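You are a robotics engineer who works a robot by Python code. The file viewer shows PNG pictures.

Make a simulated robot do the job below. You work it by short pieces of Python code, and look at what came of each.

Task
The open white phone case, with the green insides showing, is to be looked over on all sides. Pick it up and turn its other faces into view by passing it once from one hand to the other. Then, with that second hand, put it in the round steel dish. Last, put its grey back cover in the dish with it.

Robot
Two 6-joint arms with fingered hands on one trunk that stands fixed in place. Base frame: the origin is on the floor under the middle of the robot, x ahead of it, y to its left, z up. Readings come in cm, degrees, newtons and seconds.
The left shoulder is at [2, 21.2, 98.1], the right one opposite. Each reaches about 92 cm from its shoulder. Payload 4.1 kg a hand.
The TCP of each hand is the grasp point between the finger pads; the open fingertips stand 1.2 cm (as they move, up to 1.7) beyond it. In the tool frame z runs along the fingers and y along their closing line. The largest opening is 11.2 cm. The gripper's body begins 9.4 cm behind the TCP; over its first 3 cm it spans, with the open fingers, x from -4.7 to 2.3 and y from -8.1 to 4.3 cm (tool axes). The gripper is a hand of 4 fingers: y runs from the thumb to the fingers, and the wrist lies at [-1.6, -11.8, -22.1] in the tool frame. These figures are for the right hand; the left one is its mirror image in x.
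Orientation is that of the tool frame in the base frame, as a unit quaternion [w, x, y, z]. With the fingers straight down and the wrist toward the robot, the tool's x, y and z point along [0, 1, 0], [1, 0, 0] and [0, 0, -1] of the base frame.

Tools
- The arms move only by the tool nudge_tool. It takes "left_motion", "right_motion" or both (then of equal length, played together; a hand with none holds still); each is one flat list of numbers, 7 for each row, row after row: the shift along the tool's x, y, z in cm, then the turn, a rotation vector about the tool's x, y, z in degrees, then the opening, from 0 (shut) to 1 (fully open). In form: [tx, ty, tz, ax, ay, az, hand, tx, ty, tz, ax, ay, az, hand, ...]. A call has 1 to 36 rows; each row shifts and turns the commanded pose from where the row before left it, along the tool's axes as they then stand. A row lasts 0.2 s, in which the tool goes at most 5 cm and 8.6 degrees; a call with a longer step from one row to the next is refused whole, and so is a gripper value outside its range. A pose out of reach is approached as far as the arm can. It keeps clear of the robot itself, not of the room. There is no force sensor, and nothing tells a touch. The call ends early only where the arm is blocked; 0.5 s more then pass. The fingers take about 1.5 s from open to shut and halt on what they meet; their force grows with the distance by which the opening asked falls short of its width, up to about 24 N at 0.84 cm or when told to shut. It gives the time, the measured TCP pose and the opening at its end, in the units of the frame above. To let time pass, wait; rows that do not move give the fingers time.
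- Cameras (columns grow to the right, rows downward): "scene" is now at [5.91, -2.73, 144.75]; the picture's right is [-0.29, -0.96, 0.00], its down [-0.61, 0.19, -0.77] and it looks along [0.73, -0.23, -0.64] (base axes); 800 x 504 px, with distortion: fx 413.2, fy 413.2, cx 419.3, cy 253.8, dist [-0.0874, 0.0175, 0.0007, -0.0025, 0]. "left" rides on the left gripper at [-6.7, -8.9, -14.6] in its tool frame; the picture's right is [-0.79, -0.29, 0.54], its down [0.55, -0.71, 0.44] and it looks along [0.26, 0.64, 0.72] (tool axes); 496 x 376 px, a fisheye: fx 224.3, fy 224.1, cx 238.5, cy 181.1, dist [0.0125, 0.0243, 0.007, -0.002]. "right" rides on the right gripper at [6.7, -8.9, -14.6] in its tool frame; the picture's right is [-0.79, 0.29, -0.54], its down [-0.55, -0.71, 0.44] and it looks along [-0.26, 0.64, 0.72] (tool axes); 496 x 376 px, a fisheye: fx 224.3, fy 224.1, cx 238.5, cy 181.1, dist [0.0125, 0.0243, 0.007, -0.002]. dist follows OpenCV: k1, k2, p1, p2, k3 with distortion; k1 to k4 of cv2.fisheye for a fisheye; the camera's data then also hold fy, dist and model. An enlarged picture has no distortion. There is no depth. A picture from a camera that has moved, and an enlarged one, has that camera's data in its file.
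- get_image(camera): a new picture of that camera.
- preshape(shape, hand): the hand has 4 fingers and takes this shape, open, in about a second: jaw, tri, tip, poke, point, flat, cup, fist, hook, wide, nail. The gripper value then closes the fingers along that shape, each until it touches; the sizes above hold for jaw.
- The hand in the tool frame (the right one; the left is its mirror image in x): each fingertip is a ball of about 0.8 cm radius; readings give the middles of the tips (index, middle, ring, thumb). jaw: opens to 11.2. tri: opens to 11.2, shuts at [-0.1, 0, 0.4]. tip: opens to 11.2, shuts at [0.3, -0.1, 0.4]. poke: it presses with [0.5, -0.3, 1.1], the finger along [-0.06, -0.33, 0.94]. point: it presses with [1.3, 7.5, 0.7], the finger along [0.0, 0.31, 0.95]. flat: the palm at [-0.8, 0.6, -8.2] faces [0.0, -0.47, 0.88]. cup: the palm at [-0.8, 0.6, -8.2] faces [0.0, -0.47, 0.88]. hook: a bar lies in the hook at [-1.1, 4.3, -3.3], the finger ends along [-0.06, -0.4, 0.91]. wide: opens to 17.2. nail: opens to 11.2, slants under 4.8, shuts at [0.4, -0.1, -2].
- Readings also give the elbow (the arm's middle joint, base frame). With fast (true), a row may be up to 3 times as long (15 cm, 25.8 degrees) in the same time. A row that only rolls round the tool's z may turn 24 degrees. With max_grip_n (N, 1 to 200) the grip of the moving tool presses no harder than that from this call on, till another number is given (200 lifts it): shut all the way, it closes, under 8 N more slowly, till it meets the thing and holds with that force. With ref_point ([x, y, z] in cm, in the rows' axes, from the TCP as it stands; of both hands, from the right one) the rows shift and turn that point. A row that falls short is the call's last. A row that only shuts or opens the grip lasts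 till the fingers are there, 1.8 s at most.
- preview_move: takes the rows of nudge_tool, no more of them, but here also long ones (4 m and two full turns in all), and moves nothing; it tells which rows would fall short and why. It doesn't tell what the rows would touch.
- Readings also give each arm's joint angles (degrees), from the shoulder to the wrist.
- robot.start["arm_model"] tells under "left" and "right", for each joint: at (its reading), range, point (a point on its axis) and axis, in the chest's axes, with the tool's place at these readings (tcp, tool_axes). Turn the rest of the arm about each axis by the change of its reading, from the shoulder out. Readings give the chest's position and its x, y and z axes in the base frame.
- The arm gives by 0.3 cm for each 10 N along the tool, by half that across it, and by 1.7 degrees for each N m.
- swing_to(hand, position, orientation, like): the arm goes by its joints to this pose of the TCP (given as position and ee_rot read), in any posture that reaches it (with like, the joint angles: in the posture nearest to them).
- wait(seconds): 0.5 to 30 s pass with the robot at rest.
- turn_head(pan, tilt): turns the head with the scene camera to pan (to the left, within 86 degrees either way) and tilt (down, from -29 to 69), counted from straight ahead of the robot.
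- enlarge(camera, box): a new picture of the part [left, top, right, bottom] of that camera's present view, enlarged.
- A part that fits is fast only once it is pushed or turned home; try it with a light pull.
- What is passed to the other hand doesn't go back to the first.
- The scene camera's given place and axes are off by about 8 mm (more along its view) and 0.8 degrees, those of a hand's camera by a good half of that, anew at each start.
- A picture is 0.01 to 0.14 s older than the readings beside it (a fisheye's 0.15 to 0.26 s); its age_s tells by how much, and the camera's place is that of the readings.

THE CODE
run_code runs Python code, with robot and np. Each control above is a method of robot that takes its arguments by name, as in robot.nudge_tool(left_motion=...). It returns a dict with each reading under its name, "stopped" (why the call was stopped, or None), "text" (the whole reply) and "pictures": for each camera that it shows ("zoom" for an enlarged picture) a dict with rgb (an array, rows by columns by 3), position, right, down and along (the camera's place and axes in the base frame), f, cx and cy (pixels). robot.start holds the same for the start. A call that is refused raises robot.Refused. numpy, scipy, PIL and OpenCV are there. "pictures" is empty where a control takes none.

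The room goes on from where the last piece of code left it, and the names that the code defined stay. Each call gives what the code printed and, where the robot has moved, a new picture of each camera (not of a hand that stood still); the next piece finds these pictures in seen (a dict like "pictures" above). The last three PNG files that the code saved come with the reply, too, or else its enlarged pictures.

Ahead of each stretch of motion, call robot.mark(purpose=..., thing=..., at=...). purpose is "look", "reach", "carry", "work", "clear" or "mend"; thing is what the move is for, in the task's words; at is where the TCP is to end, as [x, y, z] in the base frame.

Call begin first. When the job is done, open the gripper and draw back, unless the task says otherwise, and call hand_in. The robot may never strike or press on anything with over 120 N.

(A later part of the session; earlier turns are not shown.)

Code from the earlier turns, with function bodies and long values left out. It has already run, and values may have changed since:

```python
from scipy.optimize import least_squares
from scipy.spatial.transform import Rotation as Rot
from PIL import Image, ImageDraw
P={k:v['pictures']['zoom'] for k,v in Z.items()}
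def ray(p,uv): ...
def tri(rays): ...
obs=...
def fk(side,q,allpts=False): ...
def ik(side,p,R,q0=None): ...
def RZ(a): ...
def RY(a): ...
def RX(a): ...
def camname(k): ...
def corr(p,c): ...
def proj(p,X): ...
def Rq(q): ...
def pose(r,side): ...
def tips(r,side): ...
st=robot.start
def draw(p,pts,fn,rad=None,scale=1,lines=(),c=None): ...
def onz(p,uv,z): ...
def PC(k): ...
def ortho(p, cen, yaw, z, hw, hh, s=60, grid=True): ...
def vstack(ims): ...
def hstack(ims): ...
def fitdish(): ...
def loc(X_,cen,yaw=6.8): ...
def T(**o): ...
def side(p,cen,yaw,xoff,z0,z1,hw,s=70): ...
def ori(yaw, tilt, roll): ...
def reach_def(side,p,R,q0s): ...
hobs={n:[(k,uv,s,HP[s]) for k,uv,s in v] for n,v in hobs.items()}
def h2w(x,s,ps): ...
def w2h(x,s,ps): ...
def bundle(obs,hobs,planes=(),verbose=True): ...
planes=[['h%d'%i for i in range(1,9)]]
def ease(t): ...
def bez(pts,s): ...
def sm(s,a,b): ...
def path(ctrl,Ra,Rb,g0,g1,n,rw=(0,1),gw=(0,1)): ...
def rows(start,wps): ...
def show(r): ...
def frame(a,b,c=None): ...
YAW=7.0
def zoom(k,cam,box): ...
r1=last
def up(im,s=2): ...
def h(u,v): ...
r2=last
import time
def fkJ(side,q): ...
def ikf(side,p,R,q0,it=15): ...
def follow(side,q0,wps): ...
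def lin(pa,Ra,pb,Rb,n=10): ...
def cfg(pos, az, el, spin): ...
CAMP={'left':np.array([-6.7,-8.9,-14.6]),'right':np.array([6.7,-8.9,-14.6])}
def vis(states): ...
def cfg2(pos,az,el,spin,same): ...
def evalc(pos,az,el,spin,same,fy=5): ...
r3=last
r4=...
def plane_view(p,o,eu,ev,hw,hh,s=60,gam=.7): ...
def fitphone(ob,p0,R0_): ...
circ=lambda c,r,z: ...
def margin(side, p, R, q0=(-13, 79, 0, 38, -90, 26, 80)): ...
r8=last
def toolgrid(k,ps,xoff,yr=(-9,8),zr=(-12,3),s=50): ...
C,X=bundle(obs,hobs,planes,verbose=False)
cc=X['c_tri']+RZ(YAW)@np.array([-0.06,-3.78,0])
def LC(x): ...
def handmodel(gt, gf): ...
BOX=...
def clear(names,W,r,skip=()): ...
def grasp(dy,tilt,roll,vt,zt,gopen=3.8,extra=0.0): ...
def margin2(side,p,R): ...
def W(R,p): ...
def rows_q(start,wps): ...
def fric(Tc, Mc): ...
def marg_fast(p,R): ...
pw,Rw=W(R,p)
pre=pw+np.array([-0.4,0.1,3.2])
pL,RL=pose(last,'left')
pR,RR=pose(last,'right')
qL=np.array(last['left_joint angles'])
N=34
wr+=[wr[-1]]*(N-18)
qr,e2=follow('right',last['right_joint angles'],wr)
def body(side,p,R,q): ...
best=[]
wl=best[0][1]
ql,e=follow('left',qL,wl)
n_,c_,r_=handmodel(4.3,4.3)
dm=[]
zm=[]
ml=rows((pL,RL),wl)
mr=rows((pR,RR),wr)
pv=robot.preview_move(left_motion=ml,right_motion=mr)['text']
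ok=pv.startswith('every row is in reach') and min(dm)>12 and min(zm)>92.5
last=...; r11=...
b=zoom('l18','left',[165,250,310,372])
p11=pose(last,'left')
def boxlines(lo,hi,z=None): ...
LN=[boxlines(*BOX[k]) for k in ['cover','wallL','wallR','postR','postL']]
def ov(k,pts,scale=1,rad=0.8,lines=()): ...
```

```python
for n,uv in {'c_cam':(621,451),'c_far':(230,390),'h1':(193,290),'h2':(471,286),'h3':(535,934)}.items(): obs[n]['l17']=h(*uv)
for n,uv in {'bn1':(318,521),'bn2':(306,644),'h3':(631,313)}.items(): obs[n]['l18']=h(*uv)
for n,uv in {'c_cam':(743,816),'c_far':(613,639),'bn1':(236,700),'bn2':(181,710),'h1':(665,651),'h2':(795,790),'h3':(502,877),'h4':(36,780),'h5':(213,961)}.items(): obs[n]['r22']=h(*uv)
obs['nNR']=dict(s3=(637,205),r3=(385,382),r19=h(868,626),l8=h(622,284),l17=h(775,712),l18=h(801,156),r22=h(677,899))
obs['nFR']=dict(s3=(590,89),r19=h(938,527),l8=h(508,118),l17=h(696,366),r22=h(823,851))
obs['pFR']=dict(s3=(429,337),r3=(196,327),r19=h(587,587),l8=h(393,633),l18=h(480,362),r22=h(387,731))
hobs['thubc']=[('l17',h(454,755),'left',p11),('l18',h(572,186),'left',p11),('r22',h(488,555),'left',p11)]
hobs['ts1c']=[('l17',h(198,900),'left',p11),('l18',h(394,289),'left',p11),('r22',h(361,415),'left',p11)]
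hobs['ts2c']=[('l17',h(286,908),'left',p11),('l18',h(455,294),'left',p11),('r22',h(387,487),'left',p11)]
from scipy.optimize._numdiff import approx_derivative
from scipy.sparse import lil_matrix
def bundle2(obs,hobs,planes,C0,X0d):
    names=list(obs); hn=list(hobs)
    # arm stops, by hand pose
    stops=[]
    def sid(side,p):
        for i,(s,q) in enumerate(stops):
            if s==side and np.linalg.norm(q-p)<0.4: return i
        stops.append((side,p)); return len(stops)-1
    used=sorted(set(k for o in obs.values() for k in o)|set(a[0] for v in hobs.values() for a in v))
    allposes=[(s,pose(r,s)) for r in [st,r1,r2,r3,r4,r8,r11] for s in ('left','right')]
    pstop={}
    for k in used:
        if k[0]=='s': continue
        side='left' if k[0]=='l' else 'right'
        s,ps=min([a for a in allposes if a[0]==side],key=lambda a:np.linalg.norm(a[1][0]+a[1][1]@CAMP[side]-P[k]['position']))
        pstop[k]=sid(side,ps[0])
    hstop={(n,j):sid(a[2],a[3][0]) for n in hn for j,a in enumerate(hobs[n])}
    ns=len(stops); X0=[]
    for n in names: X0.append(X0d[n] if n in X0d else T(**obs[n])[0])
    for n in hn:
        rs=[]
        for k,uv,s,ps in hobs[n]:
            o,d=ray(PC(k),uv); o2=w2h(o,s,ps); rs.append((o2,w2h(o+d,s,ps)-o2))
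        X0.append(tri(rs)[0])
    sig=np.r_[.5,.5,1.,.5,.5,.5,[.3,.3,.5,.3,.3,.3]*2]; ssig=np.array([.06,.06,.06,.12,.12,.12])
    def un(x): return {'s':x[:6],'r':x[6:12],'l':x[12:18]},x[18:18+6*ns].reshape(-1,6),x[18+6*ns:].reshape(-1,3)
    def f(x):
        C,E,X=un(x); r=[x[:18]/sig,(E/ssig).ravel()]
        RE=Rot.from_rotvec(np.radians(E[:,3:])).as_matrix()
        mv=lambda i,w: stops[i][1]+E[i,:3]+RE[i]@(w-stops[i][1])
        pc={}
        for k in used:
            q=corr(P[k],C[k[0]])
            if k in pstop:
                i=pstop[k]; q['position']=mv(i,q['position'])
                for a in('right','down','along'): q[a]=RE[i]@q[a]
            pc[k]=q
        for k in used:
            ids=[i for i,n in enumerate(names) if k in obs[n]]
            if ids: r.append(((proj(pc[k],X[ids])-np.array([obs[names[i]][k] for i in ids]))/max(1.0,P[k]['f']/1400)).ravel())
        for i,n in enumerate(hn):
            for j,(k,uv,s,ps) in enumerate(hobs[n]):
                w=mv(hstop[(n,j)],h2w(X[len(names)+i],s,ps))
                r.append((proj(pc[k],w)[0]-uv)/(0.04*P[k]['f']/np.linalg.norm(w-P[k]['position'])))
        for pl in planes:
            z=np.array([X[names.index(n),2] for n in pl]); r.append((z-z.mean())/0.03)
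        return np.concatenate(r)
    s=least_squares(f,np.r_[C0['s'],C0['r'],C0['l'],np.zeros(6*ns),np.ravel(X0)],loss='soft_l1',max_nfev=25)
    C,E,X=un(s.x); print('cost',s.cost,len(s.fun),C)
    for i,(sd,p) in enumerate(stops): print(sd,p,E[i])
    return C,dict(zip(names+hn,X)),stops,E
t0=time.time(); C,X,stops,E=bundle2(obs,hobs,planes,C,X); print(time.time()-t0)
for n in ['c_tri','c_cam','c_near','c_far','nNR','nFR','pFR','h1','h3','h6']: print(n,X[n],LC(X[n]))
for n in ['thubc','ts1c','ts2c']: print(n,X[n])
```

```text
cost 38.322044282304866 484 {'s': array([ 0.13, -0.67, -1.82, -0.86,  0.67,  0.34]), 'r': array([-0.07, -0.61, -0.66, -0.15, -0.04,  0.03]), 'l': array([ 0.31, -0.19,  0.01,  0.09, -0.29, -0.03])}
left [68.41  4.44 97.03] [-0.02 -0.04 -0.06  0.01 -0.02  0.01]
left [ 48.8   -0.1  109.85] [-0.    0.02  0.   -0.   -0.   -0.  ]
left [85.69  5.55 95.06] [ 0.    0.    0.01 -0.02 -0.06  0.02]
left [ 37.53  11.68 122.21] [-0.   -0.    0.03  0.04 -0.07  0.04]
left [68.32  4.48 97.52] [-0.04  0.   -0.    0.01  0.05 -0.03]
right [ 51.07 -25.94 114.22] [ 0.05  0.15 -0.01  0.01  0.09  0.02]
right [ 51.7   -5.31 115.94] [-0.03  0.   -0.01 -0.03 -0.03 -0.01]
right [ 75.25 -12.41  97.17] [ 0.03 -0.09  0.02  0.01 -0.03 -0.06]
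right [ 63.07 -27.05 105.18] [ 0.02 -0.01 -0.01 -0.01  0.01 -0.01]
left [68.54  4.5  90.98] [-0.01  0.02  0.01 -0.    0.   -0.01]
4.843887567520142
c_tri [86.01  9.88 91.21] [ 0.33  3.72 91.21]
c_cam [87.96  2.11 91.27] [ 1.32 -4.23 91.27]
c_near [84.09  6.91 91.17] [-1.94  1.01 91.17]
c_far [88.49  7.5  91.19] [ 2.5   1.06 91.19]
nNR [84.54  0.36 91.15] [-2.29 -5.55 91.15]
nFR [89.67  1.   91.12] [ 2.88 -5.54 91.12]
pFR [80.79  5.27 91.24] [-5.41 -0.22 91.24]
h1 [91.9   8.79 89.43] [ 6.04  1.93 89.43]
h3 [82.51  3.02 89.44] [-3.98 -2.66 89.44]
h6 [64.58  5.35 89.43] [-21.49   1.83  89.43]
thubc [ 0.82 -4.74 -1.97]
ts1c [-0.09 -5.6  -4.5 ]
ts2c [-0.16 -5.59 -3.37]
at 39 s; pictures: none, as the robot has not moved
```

```python
def PC(k):
    q=corr(P[k],C[k[0]])
    if k[0] in 'lr':
        side='left' if k[0]=='l' else 'right'
        for i,(s,p) in enumerate(stops):
            if s==side and abs(np.linalg.norm(p-P[k]['position'])-np.linalg.norm(CAMP[side]))<0.3 and k in STOPOF.get(i,()):
                Re=Rot.from_rotvec(np.radians(E[i,3:])).as_matrix(); q['position']=p+E[i,:3]+Re@(q['position']-p)
                for a in('right','down','along'): q[a]=Re@q[a]
    return q
STOPOF={2:['l17','l18'],8:['r22'],7:['r19','r18']}
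cc=X['c_tri']+RZ(YAW)@np.array([-0.03,-3.80,0]); ZT=91.22; cc[2]=ZT; print(cc)
def setbox():
    global BOX
    BOX={'plate':([-50,-50,80],[50,50,ZT-1.8]),'floor':([-2.58,-5.5,80],[2.58,5.5,ZT-1.42]),'wallL':([-2.58,2.9,80],[2.58,5.5,ZT-.05]),'wallR':([-2.58,-5.5,80],[2.58,-2.9,ZT-.05]),
     'cover':([-2.27,-5.15,ZT-.47],[2.27,5.15,ZT]),'postR':([-6.85,-0.15,80],[-5.7,0.95,ZT+.03]),'postL':([-6.85,3.35,80],[-5.7,4.5,ZT+.03]),'bnest':([-10.8,-0.2,80],[-5.7,4.5,ZT-1.1]),'battery':([-10.5,-5.2,80],[-6.2,-0.9,ZT-1.35])}
setbox(); LN=[boxlines(*BOX[k]) for k in ['cover','wallL','wallR','postR','postL']]
ov('l17',tips(last,'left'),2,lines=LN).save('a.png'); ov('r22',tips(last,'left'),2,lines=LN).save('b.png')
print('visual tips',T(l17=h(330,85),r22=h(757,495)),T(l17=h(202,165),r22=h(677,488)),T(l17=h(475,725),r22=h(527,667))); print(tips(last,'left'))
```

```text
[86.44  6.1  91.22]
visual tips (array([89.68,  6.18, 95.85]), [0.02, 0.02]) (array([89.32,  7.86, 94.61]), [0.04, 0.04]) (array([82.4 ,  3.9 , 93.94]), [0.04, 0.04])
[[89.52  5.98 95.97]
 [89.2   7.72 94.7 ]
 [81.59  9.1  96.76]
 [82.17  3.91 94.14]]
at 39 s; pictures: a.png, b.png
```

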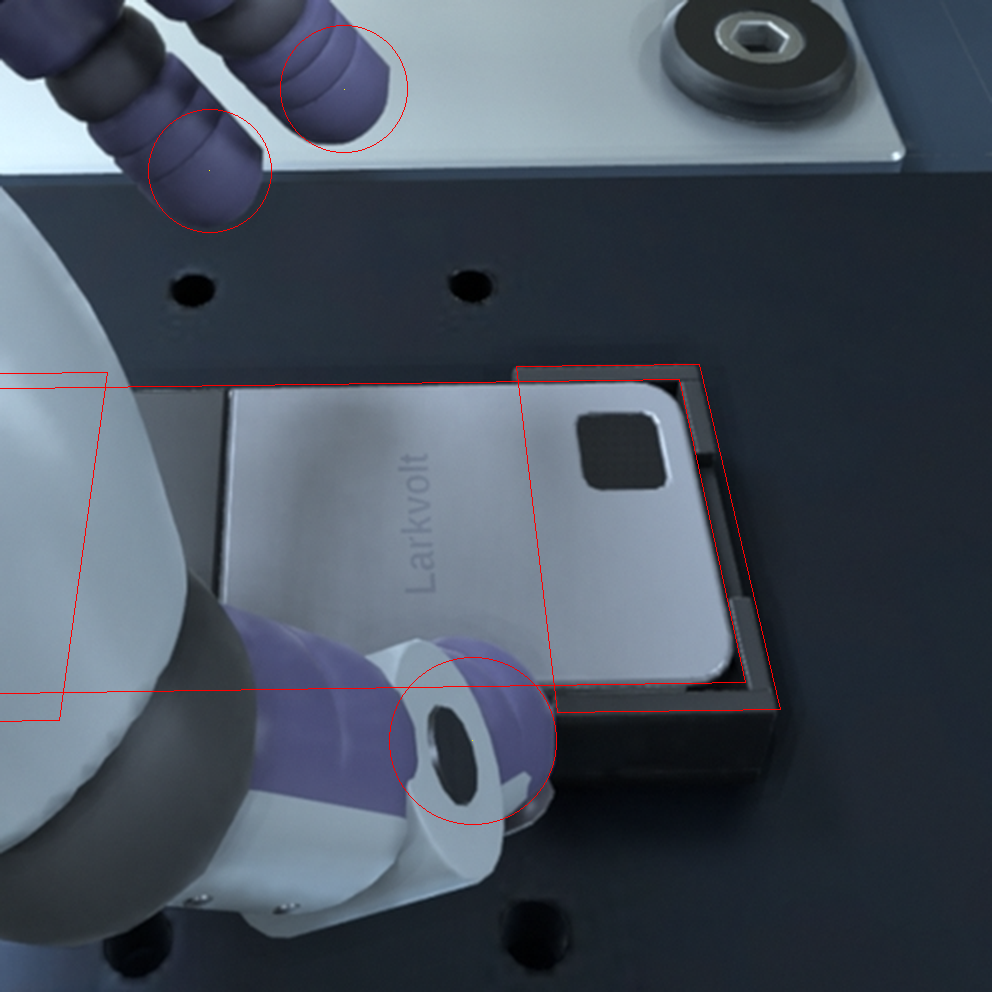

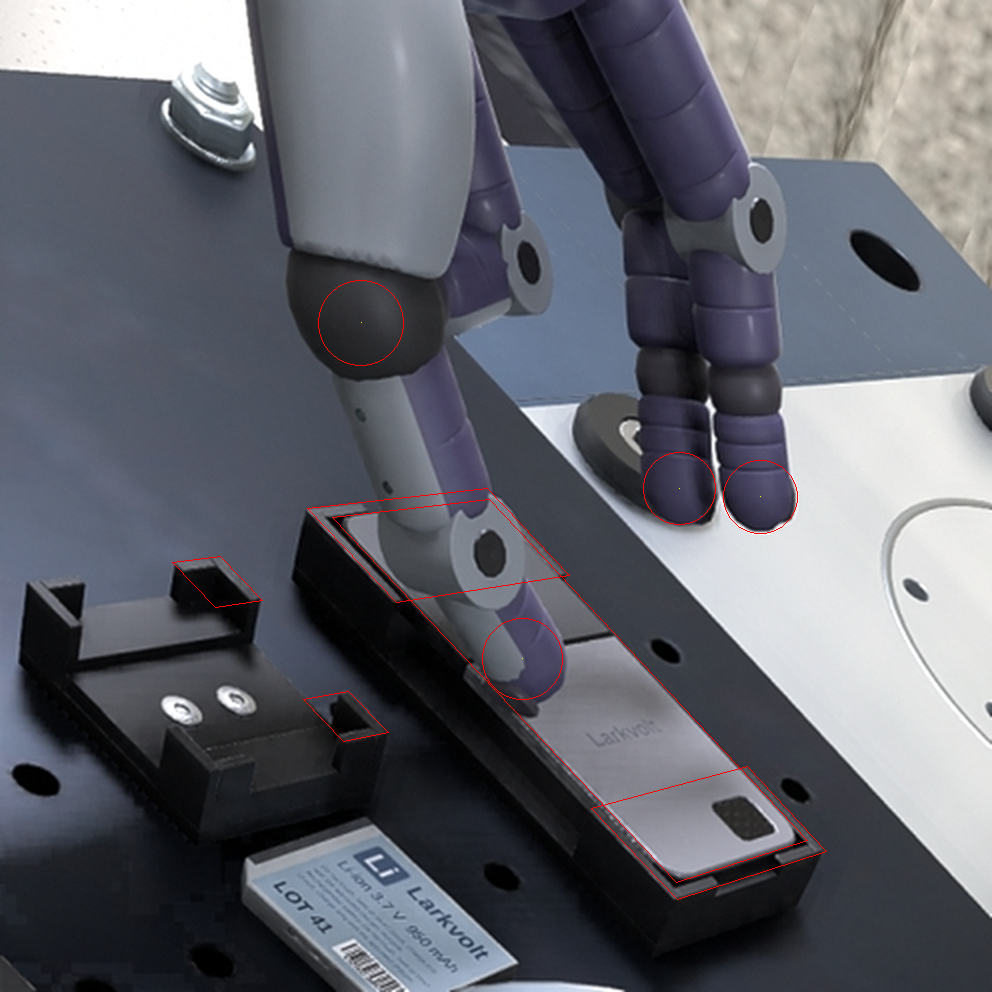

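```python
cc=np.array([86.36,6.08,91.27]); ZT=91.27; setbox()
GP=(17,10.8,37)
R,p,M,I,g_,cl,co=grasp(*GP,-1.65,ZT-.45,gopen=3.96); pw,Rw=W(R,p); print(pw,marg_fast(pw,Rw),M-[0,0,ZT],fric(np.array([-2.92,-1.65,ZT-.45]),M)); print(cl[:6]); print(co[:8])
pL,RL=pose(last,'left')
wl=path([pL,pw+[0,0,2.4],pw+[0,0,1.6],pw],RL,Rw,0.545,0.545,9,rw=(0,.5))
n_,c_,r_=handmodel(3.96,3.96)
for a,b,_ in wl: 
    Wl=(a+c_@b.T-np.array([cc[0],cc[1],0]))@RZ(YAW); print(a,clear(n_,Wl,r_)[:2])
ql,e=follow('left',last['left_joint angles'],wl); print(e,ql.round(0))
ml=rows((pL,RL),wl); pv=robot.preview_move(left_motion=ml)['text']; print(pv)
if pv.startswith('every row is in reach') and e<0.05 and co[0][0]>0.1:
    robot.mark(purpose='reach',thing='grey back cover',at=pw.round(1).tolist())
    last=robot.nudge_tool(left_motion=ml); show(last); r12=last
    print(pw, np.degrees(Rot.from_matrix(pose(last,'left')[1].T@Rw).as_rotvec())); print([LC(t)-[0,0,ZT] for t in tips(last,'left')])
    zoom('l19','left',[185,165,305,310]); zoom('r23','right',[140,30,205,92])
    ov('l19',[],2).save('a.png'); ov('r23',[],2).save('b.png')
```

```text
[86.39  5.47 91.7 ] (0.5, array([-12.,  72.,   0.,  42., -56.,  15.,  83.])) [2.92 0.95 0.07] (30, 30)
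[(0.05, 'Ttip', 'floor'), (0.32, 'thub', 'postR'), (0.4, 'Ttip', 'wallR'), (0.41, 'Ttip', 'plate'), (0.45, 'Rhub', 'cover'), (0.5, 'Rhub', 'wallL')]
[(0.25, 'Ttip', 'plate'), (0.33, 'thub', 'postR'), (0.34, 'Ttip', 'floor'), (0.47, 'thumb', 'postR'), (0.51, 'Ttip', 'cover'), (0.52, 'Ttip', 'wallR'), (0.53, 'Rhub', 'cover'), (0.58, 'Rhub', 'wallL')]
[85.76  5.54 94.96] [(2.38, 'Ttip', 'cover'), (2.44, 'Ttip', 'wallR')]
[85.93  5.52 94.69] [(2.04, 'Ttip', 'cover'), (2.1, 'Ttip', 'wallR')]
[86.13  5.5  94.27] [(1.56, 'Ttip', 'cover'), (1.63, 'Ttip', 'wallR')]
[86.28  5.49 93.74] [(1.06, 'Ttip', 'cover'), (1.13, 'Ttip', 'wallR')]
[86.36  5.48 93.16] [(0.66, 'Ttip', 'cover'), (0.73, 'Ttip', 'wallR')]
[86.38  5.47 92.61] [(0.47, 'Ttip', 'cover'), (0.54, 'Ttip', 'wallR')]
[86.39  5.47 92.14] [(0.46, 'Ttip', 'cover'), (0.52, 'Ttip', 'wallR')]
[86.39  5.47 91.82] [(0.37, 'Ttip', 'plate'), (0.41, 'thub', 'postR')]
[86.39  5.47 91.7 ] [(0.25, 'Ttip', 'plate'), (0.33, 'thub', 'postR')]
0.01732893088424739 [[-14.  71.   0.  34. -35.  23.  62.]
 [-14.  71.   0.  34. -36.  23.  63.]
 [-14.  72.   0.  34. -38.  22.  65.]
 [-14.  72.   0.  35. -41.  21.  68.]
 [-14.  72.   0.  36. -44.  20.  71.]
 [-13.  72.   0.  37. -46.  19.  73.]
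 [-13.  72.   0.  39. -48.  18.  75.]
 [-13.  72.   0.  40. -51.  17.  78.]
 [-12.  72.   0.  41. -53.  16.  80.]
 [-12.  72.   0.  42. -54.  15.  81.]]
rows 9 max step 0.58 max turn 0.49
every row is in reach
left fingertips at the last pose, as now bent (base frame): [[90.3, 6.0, 92.5], [90.0, 7.7, 91.3], [82.2, 9.0, 93.2], [83.1, 3.8, 90.6]]
stopped: None t 41.3
left [86.61, 5.43, 91.55] [0.315, 0.54, 0.775, -0.093] w 6.11 [[-1.02, 3.8, 0.45], [1.15, 3.95, 0.46], [2.62, -2.08, -4.6], [0.02, -3.98, 0.28]] [-12.0, 72.0, 0.0, 43.1, -58.8, 14.4, 85.5] [37.69, 17.01, 107.97]
right [63.07, -27.04, 105.18] [-0.001, 0.56, 0.828, -0.002] w 11.21 [[1.19, 6.4, 0.36], [-1.11, 6.43, 0.4], [-2.68, -2.1, -4.47], [0.04, -6.39, 0.16]] [-5.9, 30.6, 0.0, 66.0, -9.1, 50.3, -18.4] [24.23, -29.31, 127.05]
[86.39  5.47 91.7 ] [ 0.43 -0.12 -0.27]
[array([ 4.  , -0.64,  1.27]), array([3.88, 1.14, 0.02]), array([-3.6 ,  3.25,  1.94]), array([-3.47, -1.95, -0.73])]
at 41 s; pictures: scene, left, a.png, b.png
```

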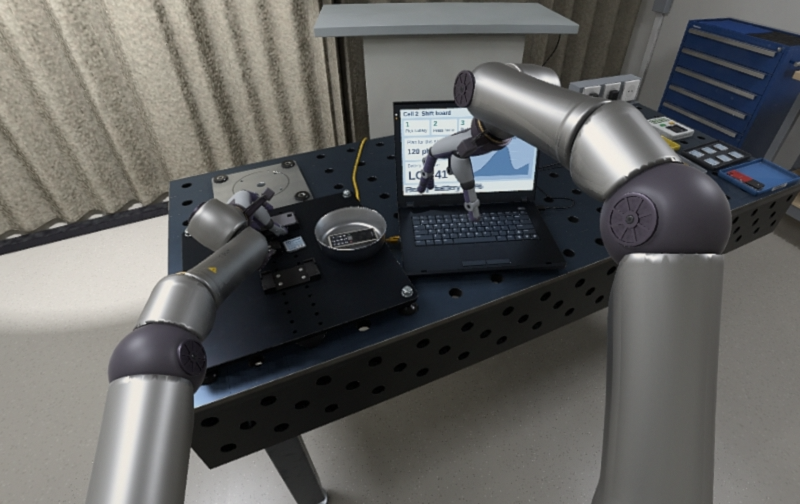

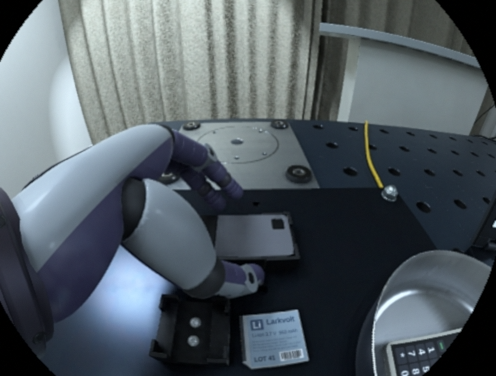

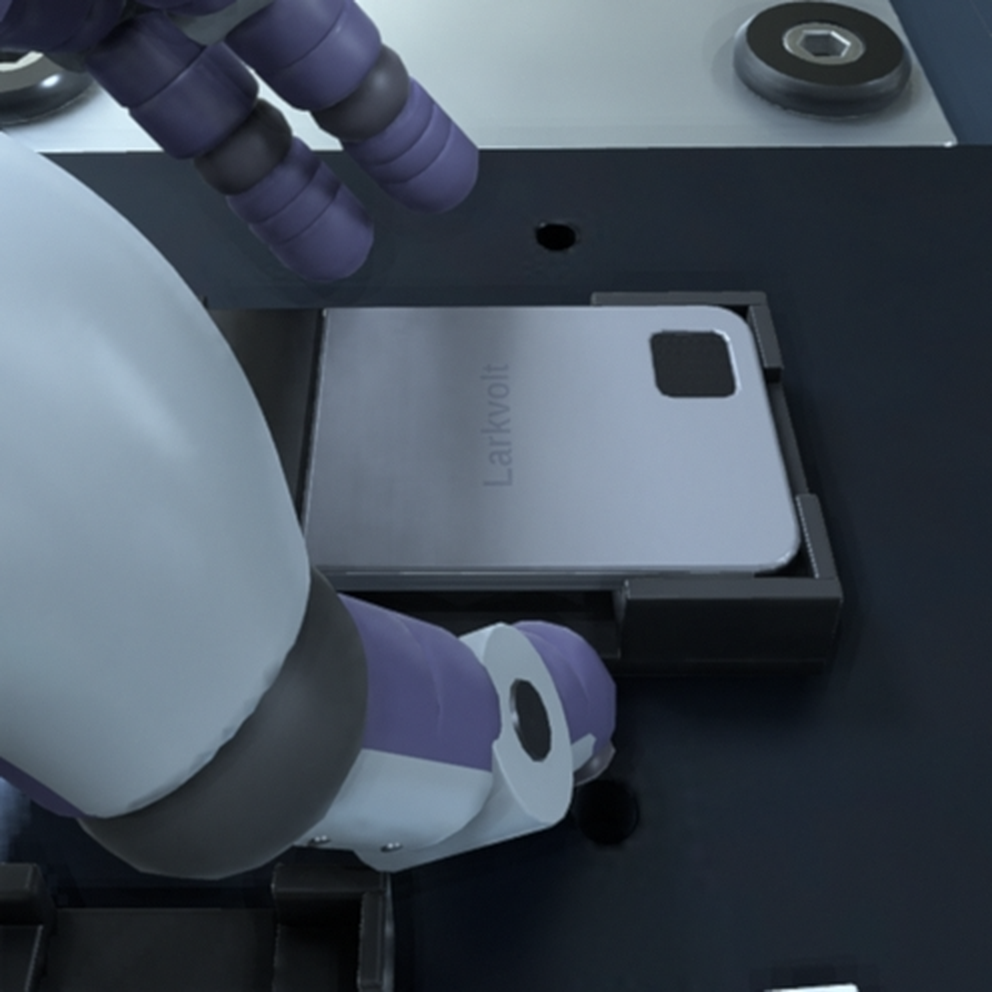

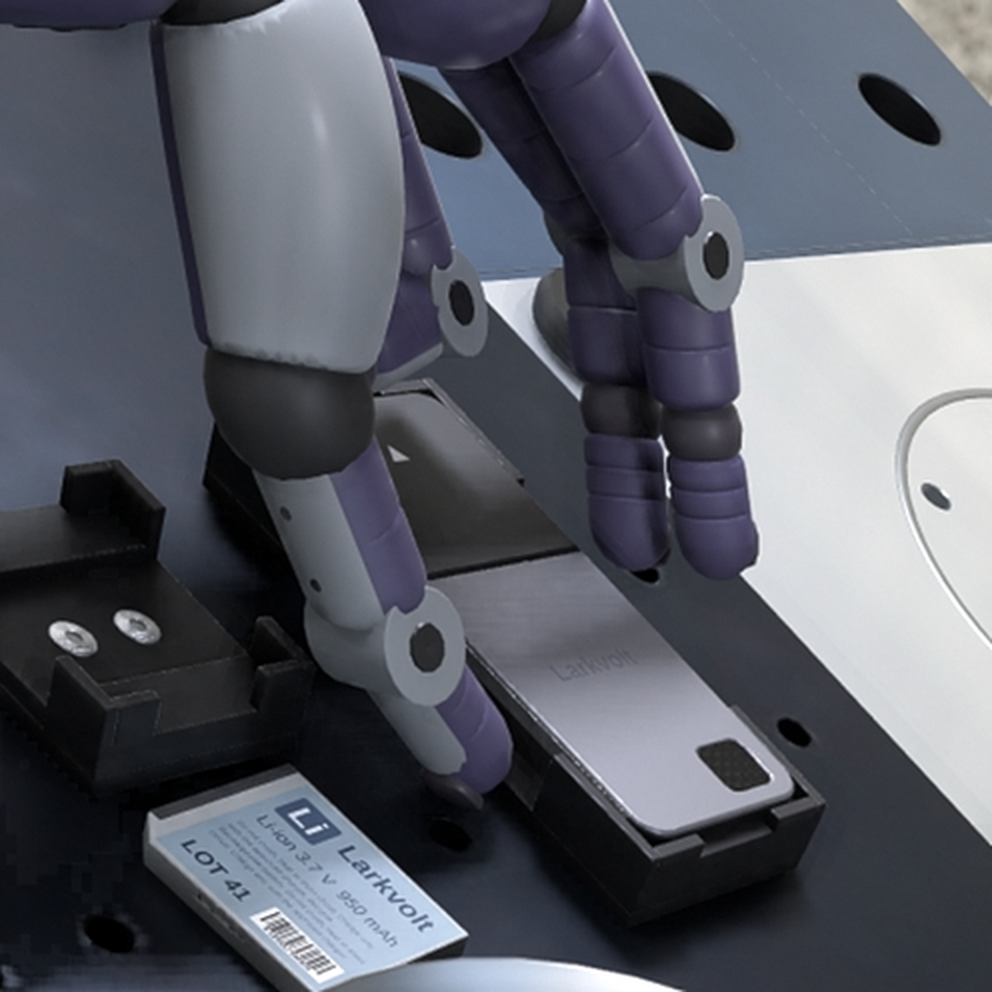

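```python
STOPOF={2:['l17','l18'],8:['r22','r23'],7:['r19','r18']}
for n,o in {'c_cam':dict(l19=h(692,364),r23=h(731,765)),'c_far':dict(l19=h(327,309),r23=h(583,553)),'nNR':dict(l19=h(843,597),r23=h(653,859)),'nFR':dict(l19=h(766,293),r23=h(828,803)),
  'M':dict(l19=h(318,222),r23=h(627,530)),'I':dict(l19=h(425,158),r23=h(713,537)),'T':dict(l19=h(543,697),r23=h(470,745)),'thub':dict(l19=h(531,719),r23=h(425,647))}.items():
    x,e=T(**o); print(n,LC(x)-[0,0,ZT],e)
ov('l19',tips(last,'left'),2).save('a.png')
```

```text
c_cam [ 1.12 -4.13 -0.09] [0.02, 0.02]
c_far [ 2.41  1.15 -0.21] [0.06, 0.06]
nNR [-2.55 -5.45 -0.13] [0.04, 0.04]
nFR [ 2.64 -5.47 -0.16] [0.04, 0.04]
M [ 4.15  1.47 -0.16] [0.07, 0.07]
I [ 4.1  -0.3   1.23] [0.04, 0.04]
T [-3.47 -1.85 -0.68] [0.07, 0.07]
thub [-5.   -1.58  1.5 ] [0.03, 0.03]
at 41 s; pictures: a.png
```

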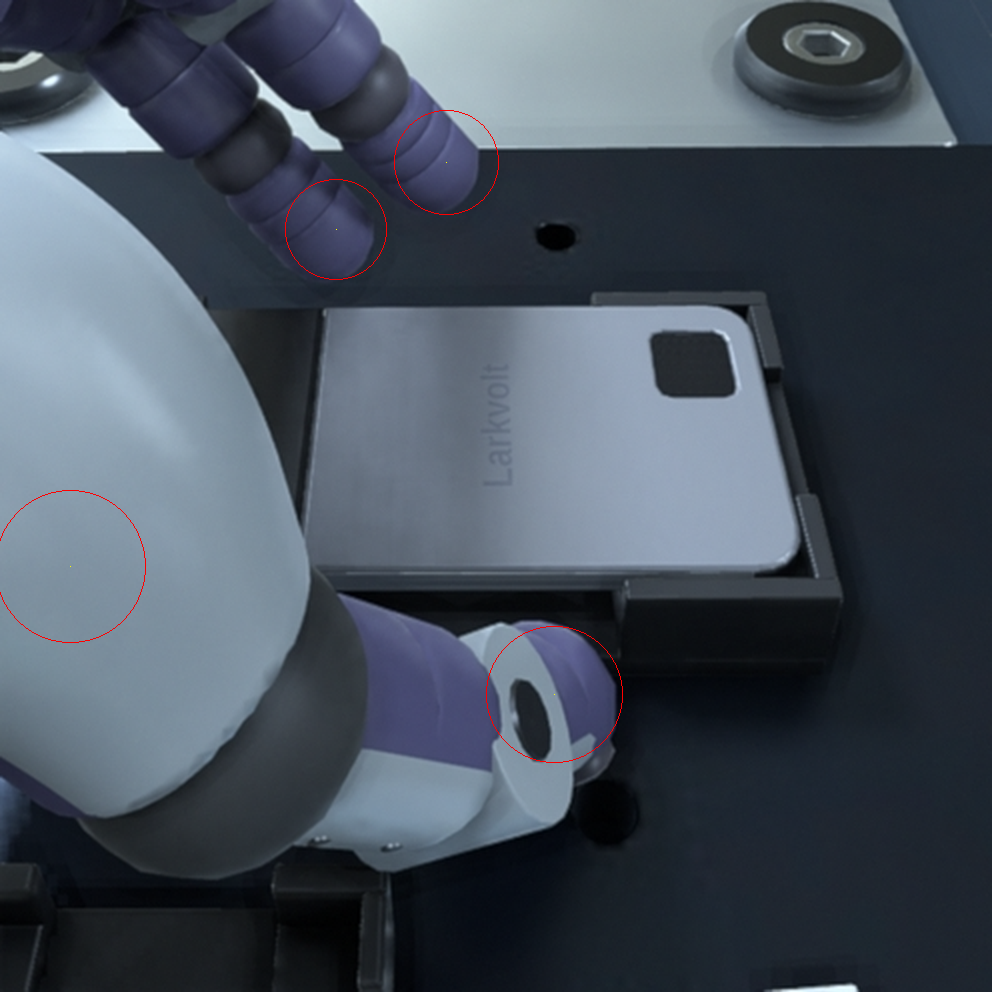

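```python
robot.mark(purpose='reach',thing='grey back cover',at=last['left_position'])
last=robot.nudge_tool(left_motion=[0,0,0,0,0,0,0.31],max_grip_n=8); show(last); r13=last
print([LC(t)-[0,0,ZT] for t in tips(last,'left')])
zoom('l20','left',[185,165,305,310]); zoom('r24','right',[140,30,205,92])
ov('l20',[],2).save('a.png'); ov('r24',[],2).save('b.png')
```

```text
stopped: None t 42.4
left [86.56, 5.4, 91.54] [0.315, 0.541, 0.774, -0.093] w 4.32 [[-0.83, 2.63, 0.41], [1.11, 3.11, 0.49], [2.71, -2.34, -5.27], [-0.08, -3.13, 0.34]] [-12.0, 71.9, 0.0, 43.4, -58.8, 14.2, 85.4] [37.62, 16.95, 108.15]
right [63.07, -27.05, 105.18] [-0.001, 0.56, 0.828, -0.002] w 11.21 [[1.19, 6.4, 0.36], [-1.11, 6.43, 0.4], [-2.68, -2.1, -4.47], [0.04, -6.39, 0.16]] [-5.9, 30.6, 0.0, 66.0, -9.1, 50.3, -18.4] [24.23, -29.31, 127.05]
[array([ 2.82, -0.83,  0.95]), array([ 3.06,  0.82, -0.15]), array([-4.12,  3.59,  2.35]), array([-2.7 , -1.83, -0.57])]
at 42 s; pictures: scene, left, a.png, b.png
```

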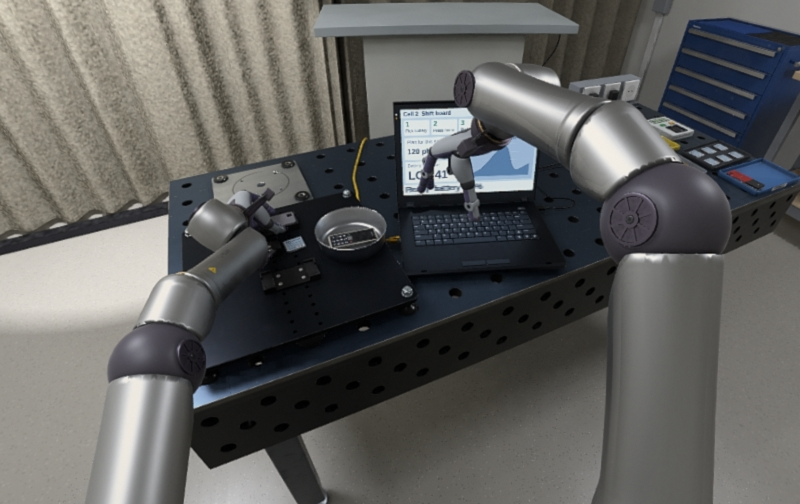

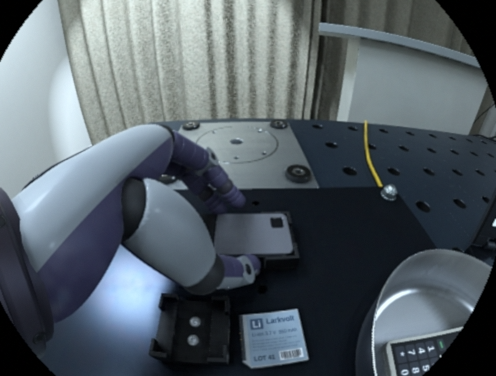

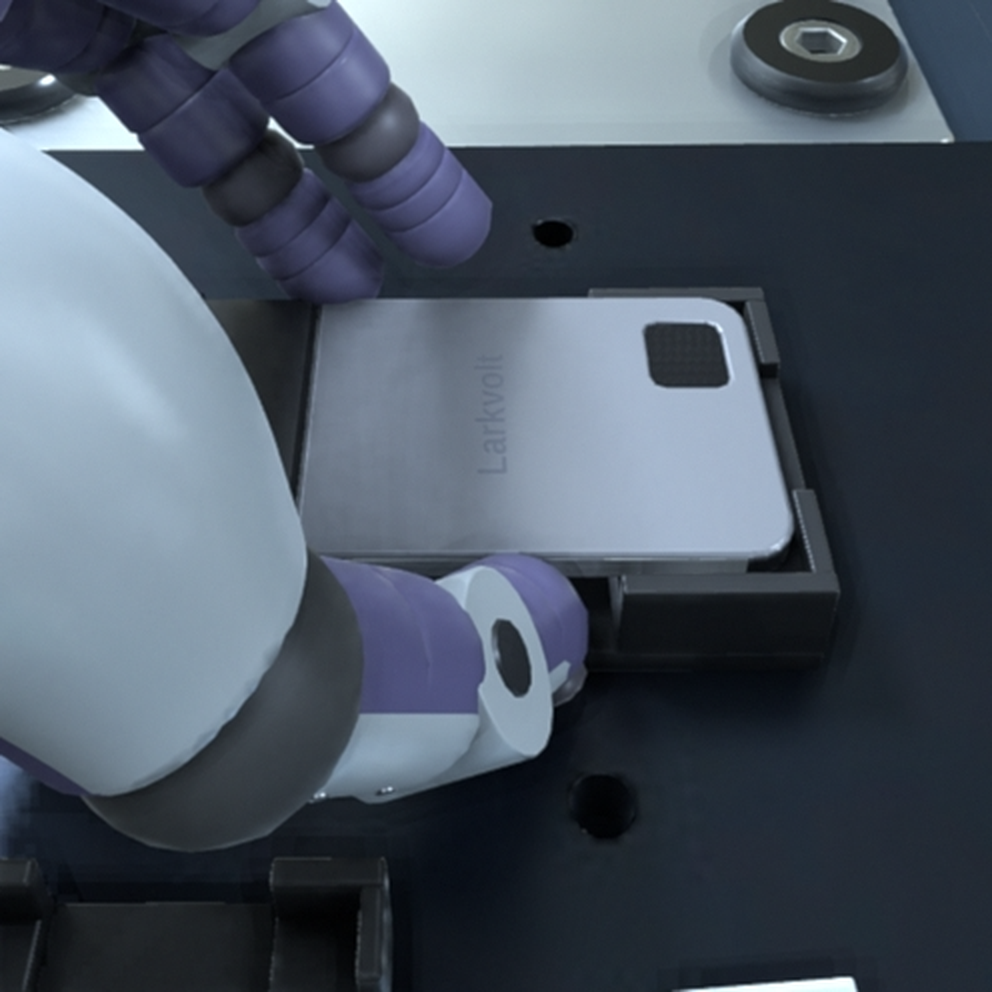

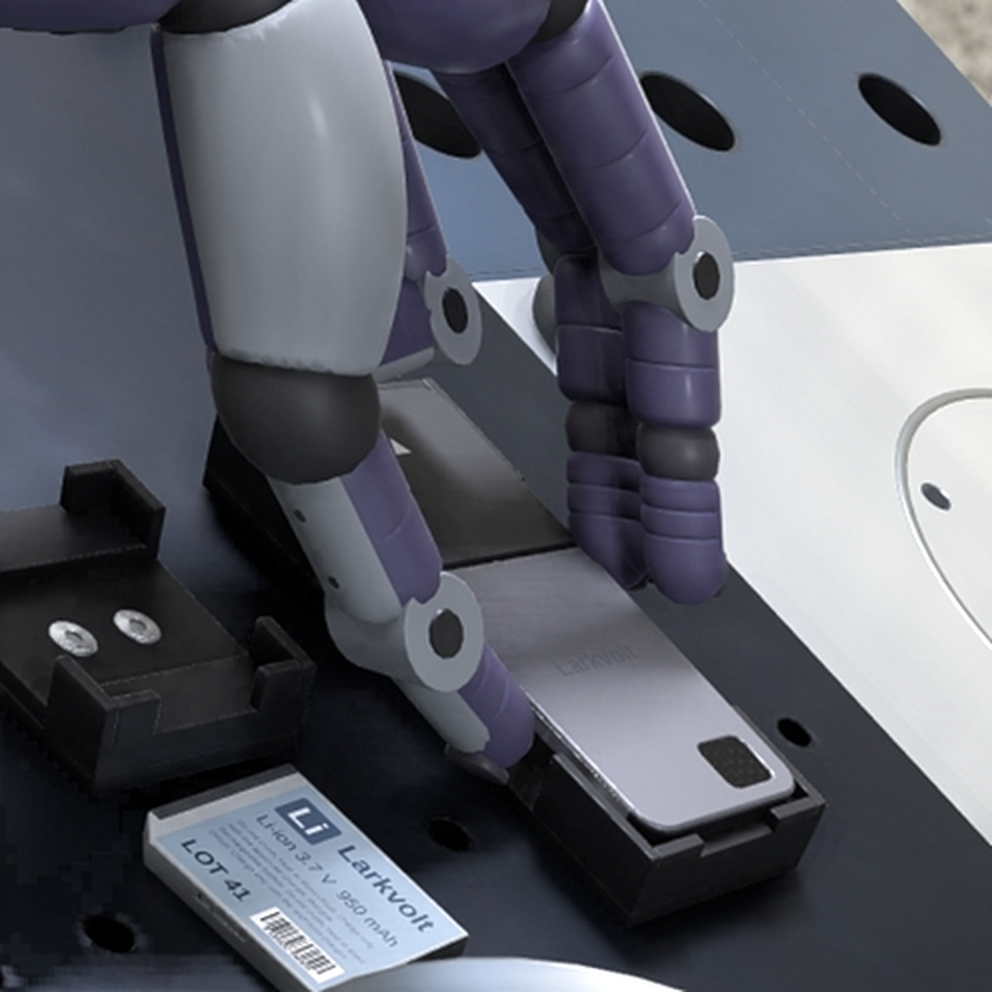

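```python
pL,RL=pose(last,'left')
tgt=pL+np.array([-0.3,0,3.0])
wl=path([pL,pL+[0,0,2],tgt],RL,RL,0.31,0.31,7); ml=rows((pL,RL),wl)
pv=robot.preview_move(left_motion=ml)['text']; print(pv)
if pv.startswith('every row is in reach'):
    robot.mark(purpose='carry',thing='grey back cover',at=tgt.round(1).tolist())
    last=robot.nudge_tool(left_motion=ml); show(last); r14=last
    zoom('l21','left',[185,165,315,300]); zoom('r25','right',[135,20,210,90])
    ov('l21',[],2).save('a.png'); ov('r25',[],2).save('b.png')
```

```text
rows 7 max step 0.64 max turn 0.0
every row is in reach
left fingertips at the last pose, as now bent (base frame): [[88.9, 5.8, 95.3], [88.9, 7.4, 94.2], [81.5, 9.3, 96.7], [83.6, 4.1, 93.8]]
stopped: None t 44.3
left [86.21, 5.62, 94.5] [0.315, 0.54, 0.775, -0.093] w 3.54 [[-0.86, 2.23, 0.38], [1.12, 3.02, 0.59], [2.74, -2.44, -6.29], [-0.02, -2.87, 0.35]] [-13.8, 71.0, 0.0, 38.6, -46.9, 19.1, 73.7] [37.16, 16.07, 109.0]
right [63.07, -27.04, 105.18] [-0.001, 0.56, 0.828, -0.002] w 11.21 [[1.19, 6.4, 0.36], [-1.11, 6.43, 0.4], [-2.68, -2.1, -4.47], [0.04, -6.39, 0.16]] [-5.9, 30.6, 0.0, 66.0, -9.1, 50.3, -18.4] [24.23, -29.31, 127.05]
at 44 s; pictures: scene, left, a.png, b.png
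```

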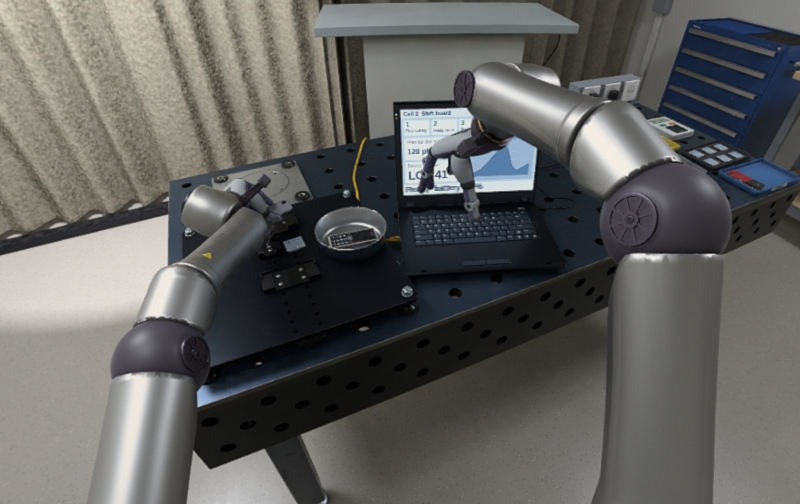

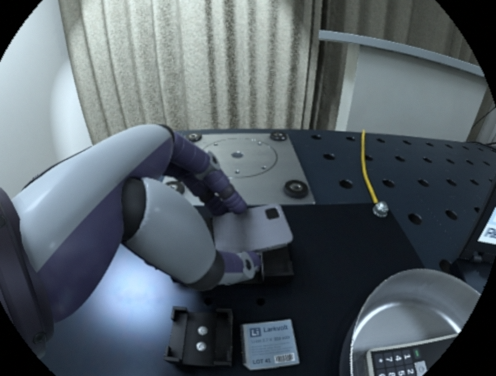

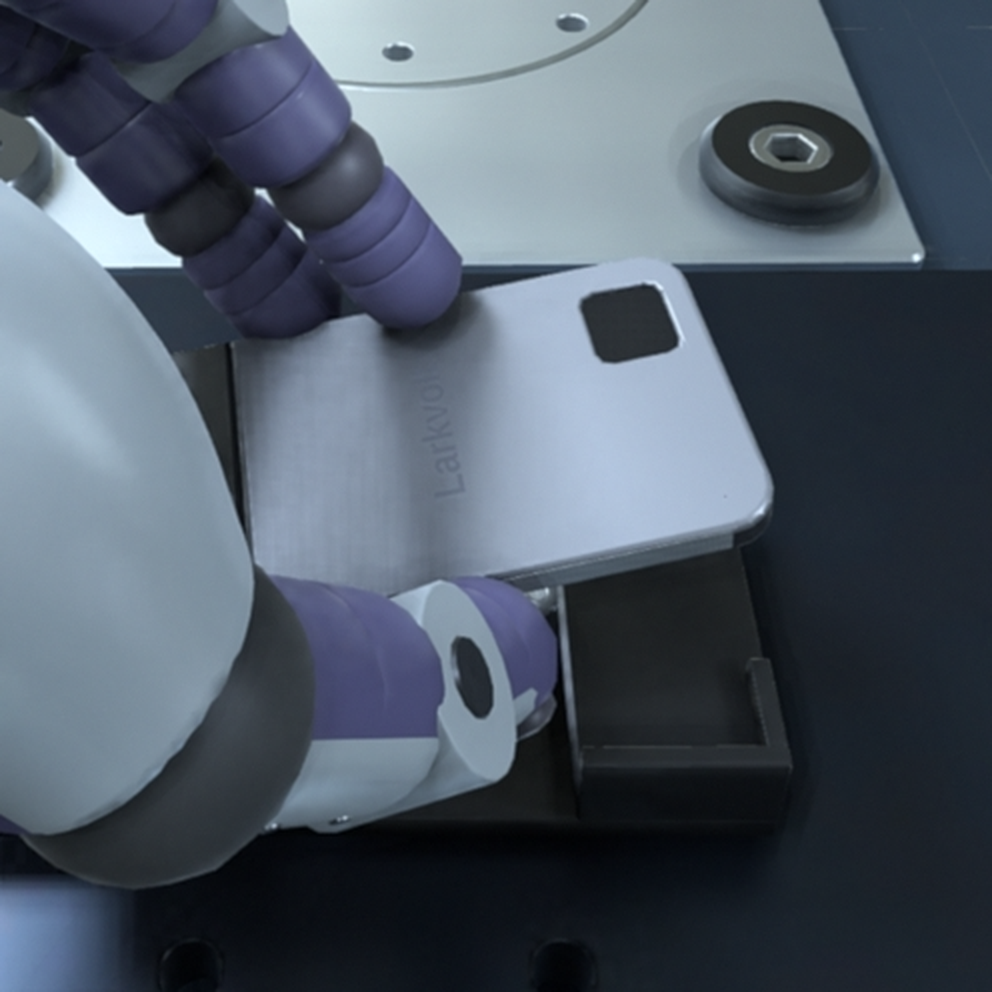

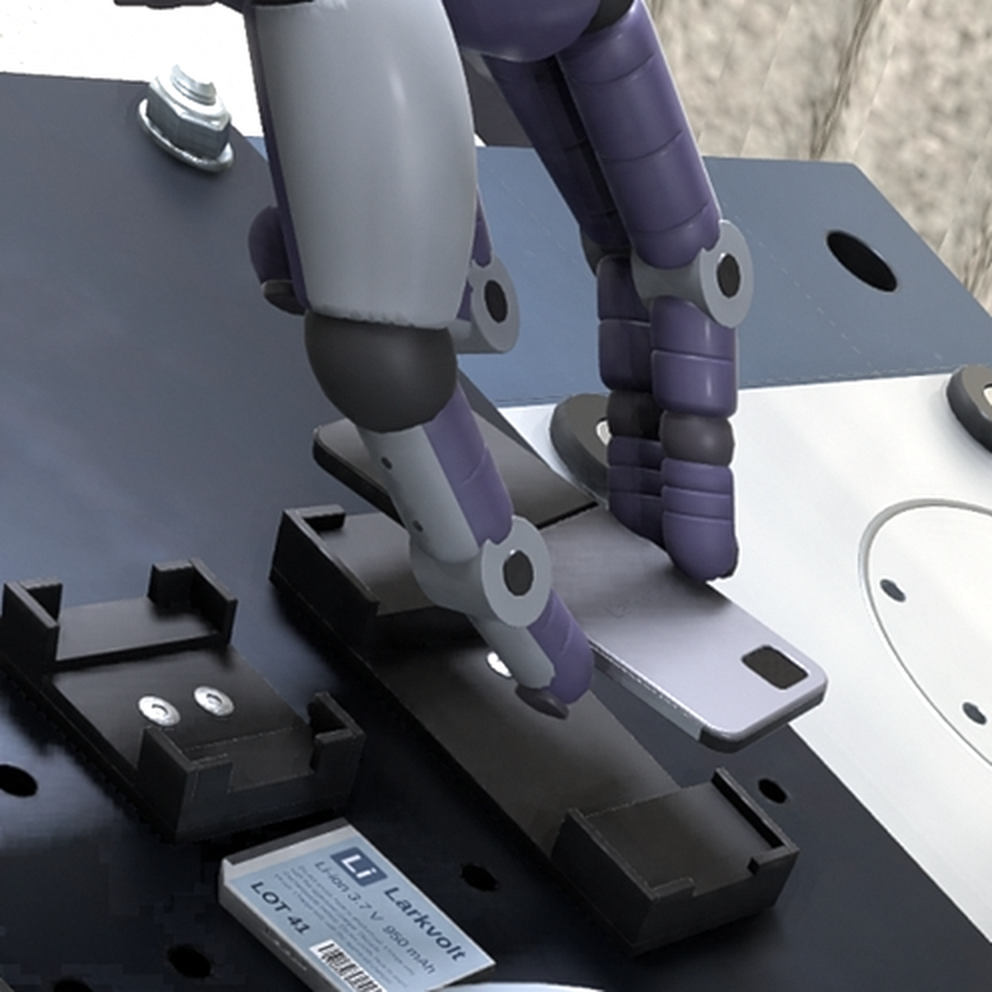

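```python
STOPOF={2:['l17','l18'],8:['r22','r23','r25','r26','r27'],7:['r19','r18']}
CM={'cam':np.array([1.12,-4.13,0]),'far':np.array([2.27,1.12,0]),'tab':np.array([-2.27,-4.42,-.42])}
x,e=T(l20=h(747,570),r24=h(629,815)); print('tab before',LC(x)-[0,0,ZT],e)
pts={'cam':dict(l21=h(630,323),r25=h(775,667)),'far':dict(l21=h(233,343),r25=h(598,505)),'tab':dict(l21=h(733,546),r25=h(699,741))}
Wp={}
for n,o in pts.items(): Wp[n],e=T(**o); print(n,Wp[n],e)
A=np.array([CM[n] for n in pts]); B=np.array([Wp[n] for n in pts])
rot,rs=Rot.align_vectors(B-B.mean(0),A-A.mean(0)); cR=rot.as_matrix(); cp=B.mean(0)-cR@A.mean(0); print(cp,rot.as_euler('zyx',degrees=True),rs)
def outline(p,R,z=0,hw=2.27,hl=5.15,r=.8):
    o=[]
    for (sx,sy,a0) in [(1,1,0),(-1,1,90),(-1,-1,180),(1,-1,270)]:
        for a in np.radians(np.linspace(a0,a0+90,5)): o.append([sx*(hw-r)+r*np.cos(a),sy*(hl-r)+r*np.sin(a),z])
    o.append(o[0]); return p+np.array(o)@R.T
zoom('l22','left',[185,165,315,300]); zoom('r26','right',[125,80,235,180]); zoom('s19','scene',[300,195,400,268])
hstack([ov('l22',[],2,lines=[outline(cp,cR)]),ov('r25',[],2,lines=[outline(cp,cR),outline(cp,cR,-.45)])]).save('a.png'); ov('r26',[],2).save('b.png'); ov('s19',[]).save('c.png')
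```

```text
tab before [-2.13 -4.42 -0.18] [0.05, 0.05]
cam [88.39  2.64 94.71] [0.03, 0.03]
far [88.06  8.01 94.02] [0.01, 0.01]
tab [85.33  1.39 94.23] [0.03, 0.03]
[86.2   6.27 94.1 ] [16.34 -4.28 -7.18] 0.06608022535500967
at 44 s; pictures: a.png, b.png, c.png
```

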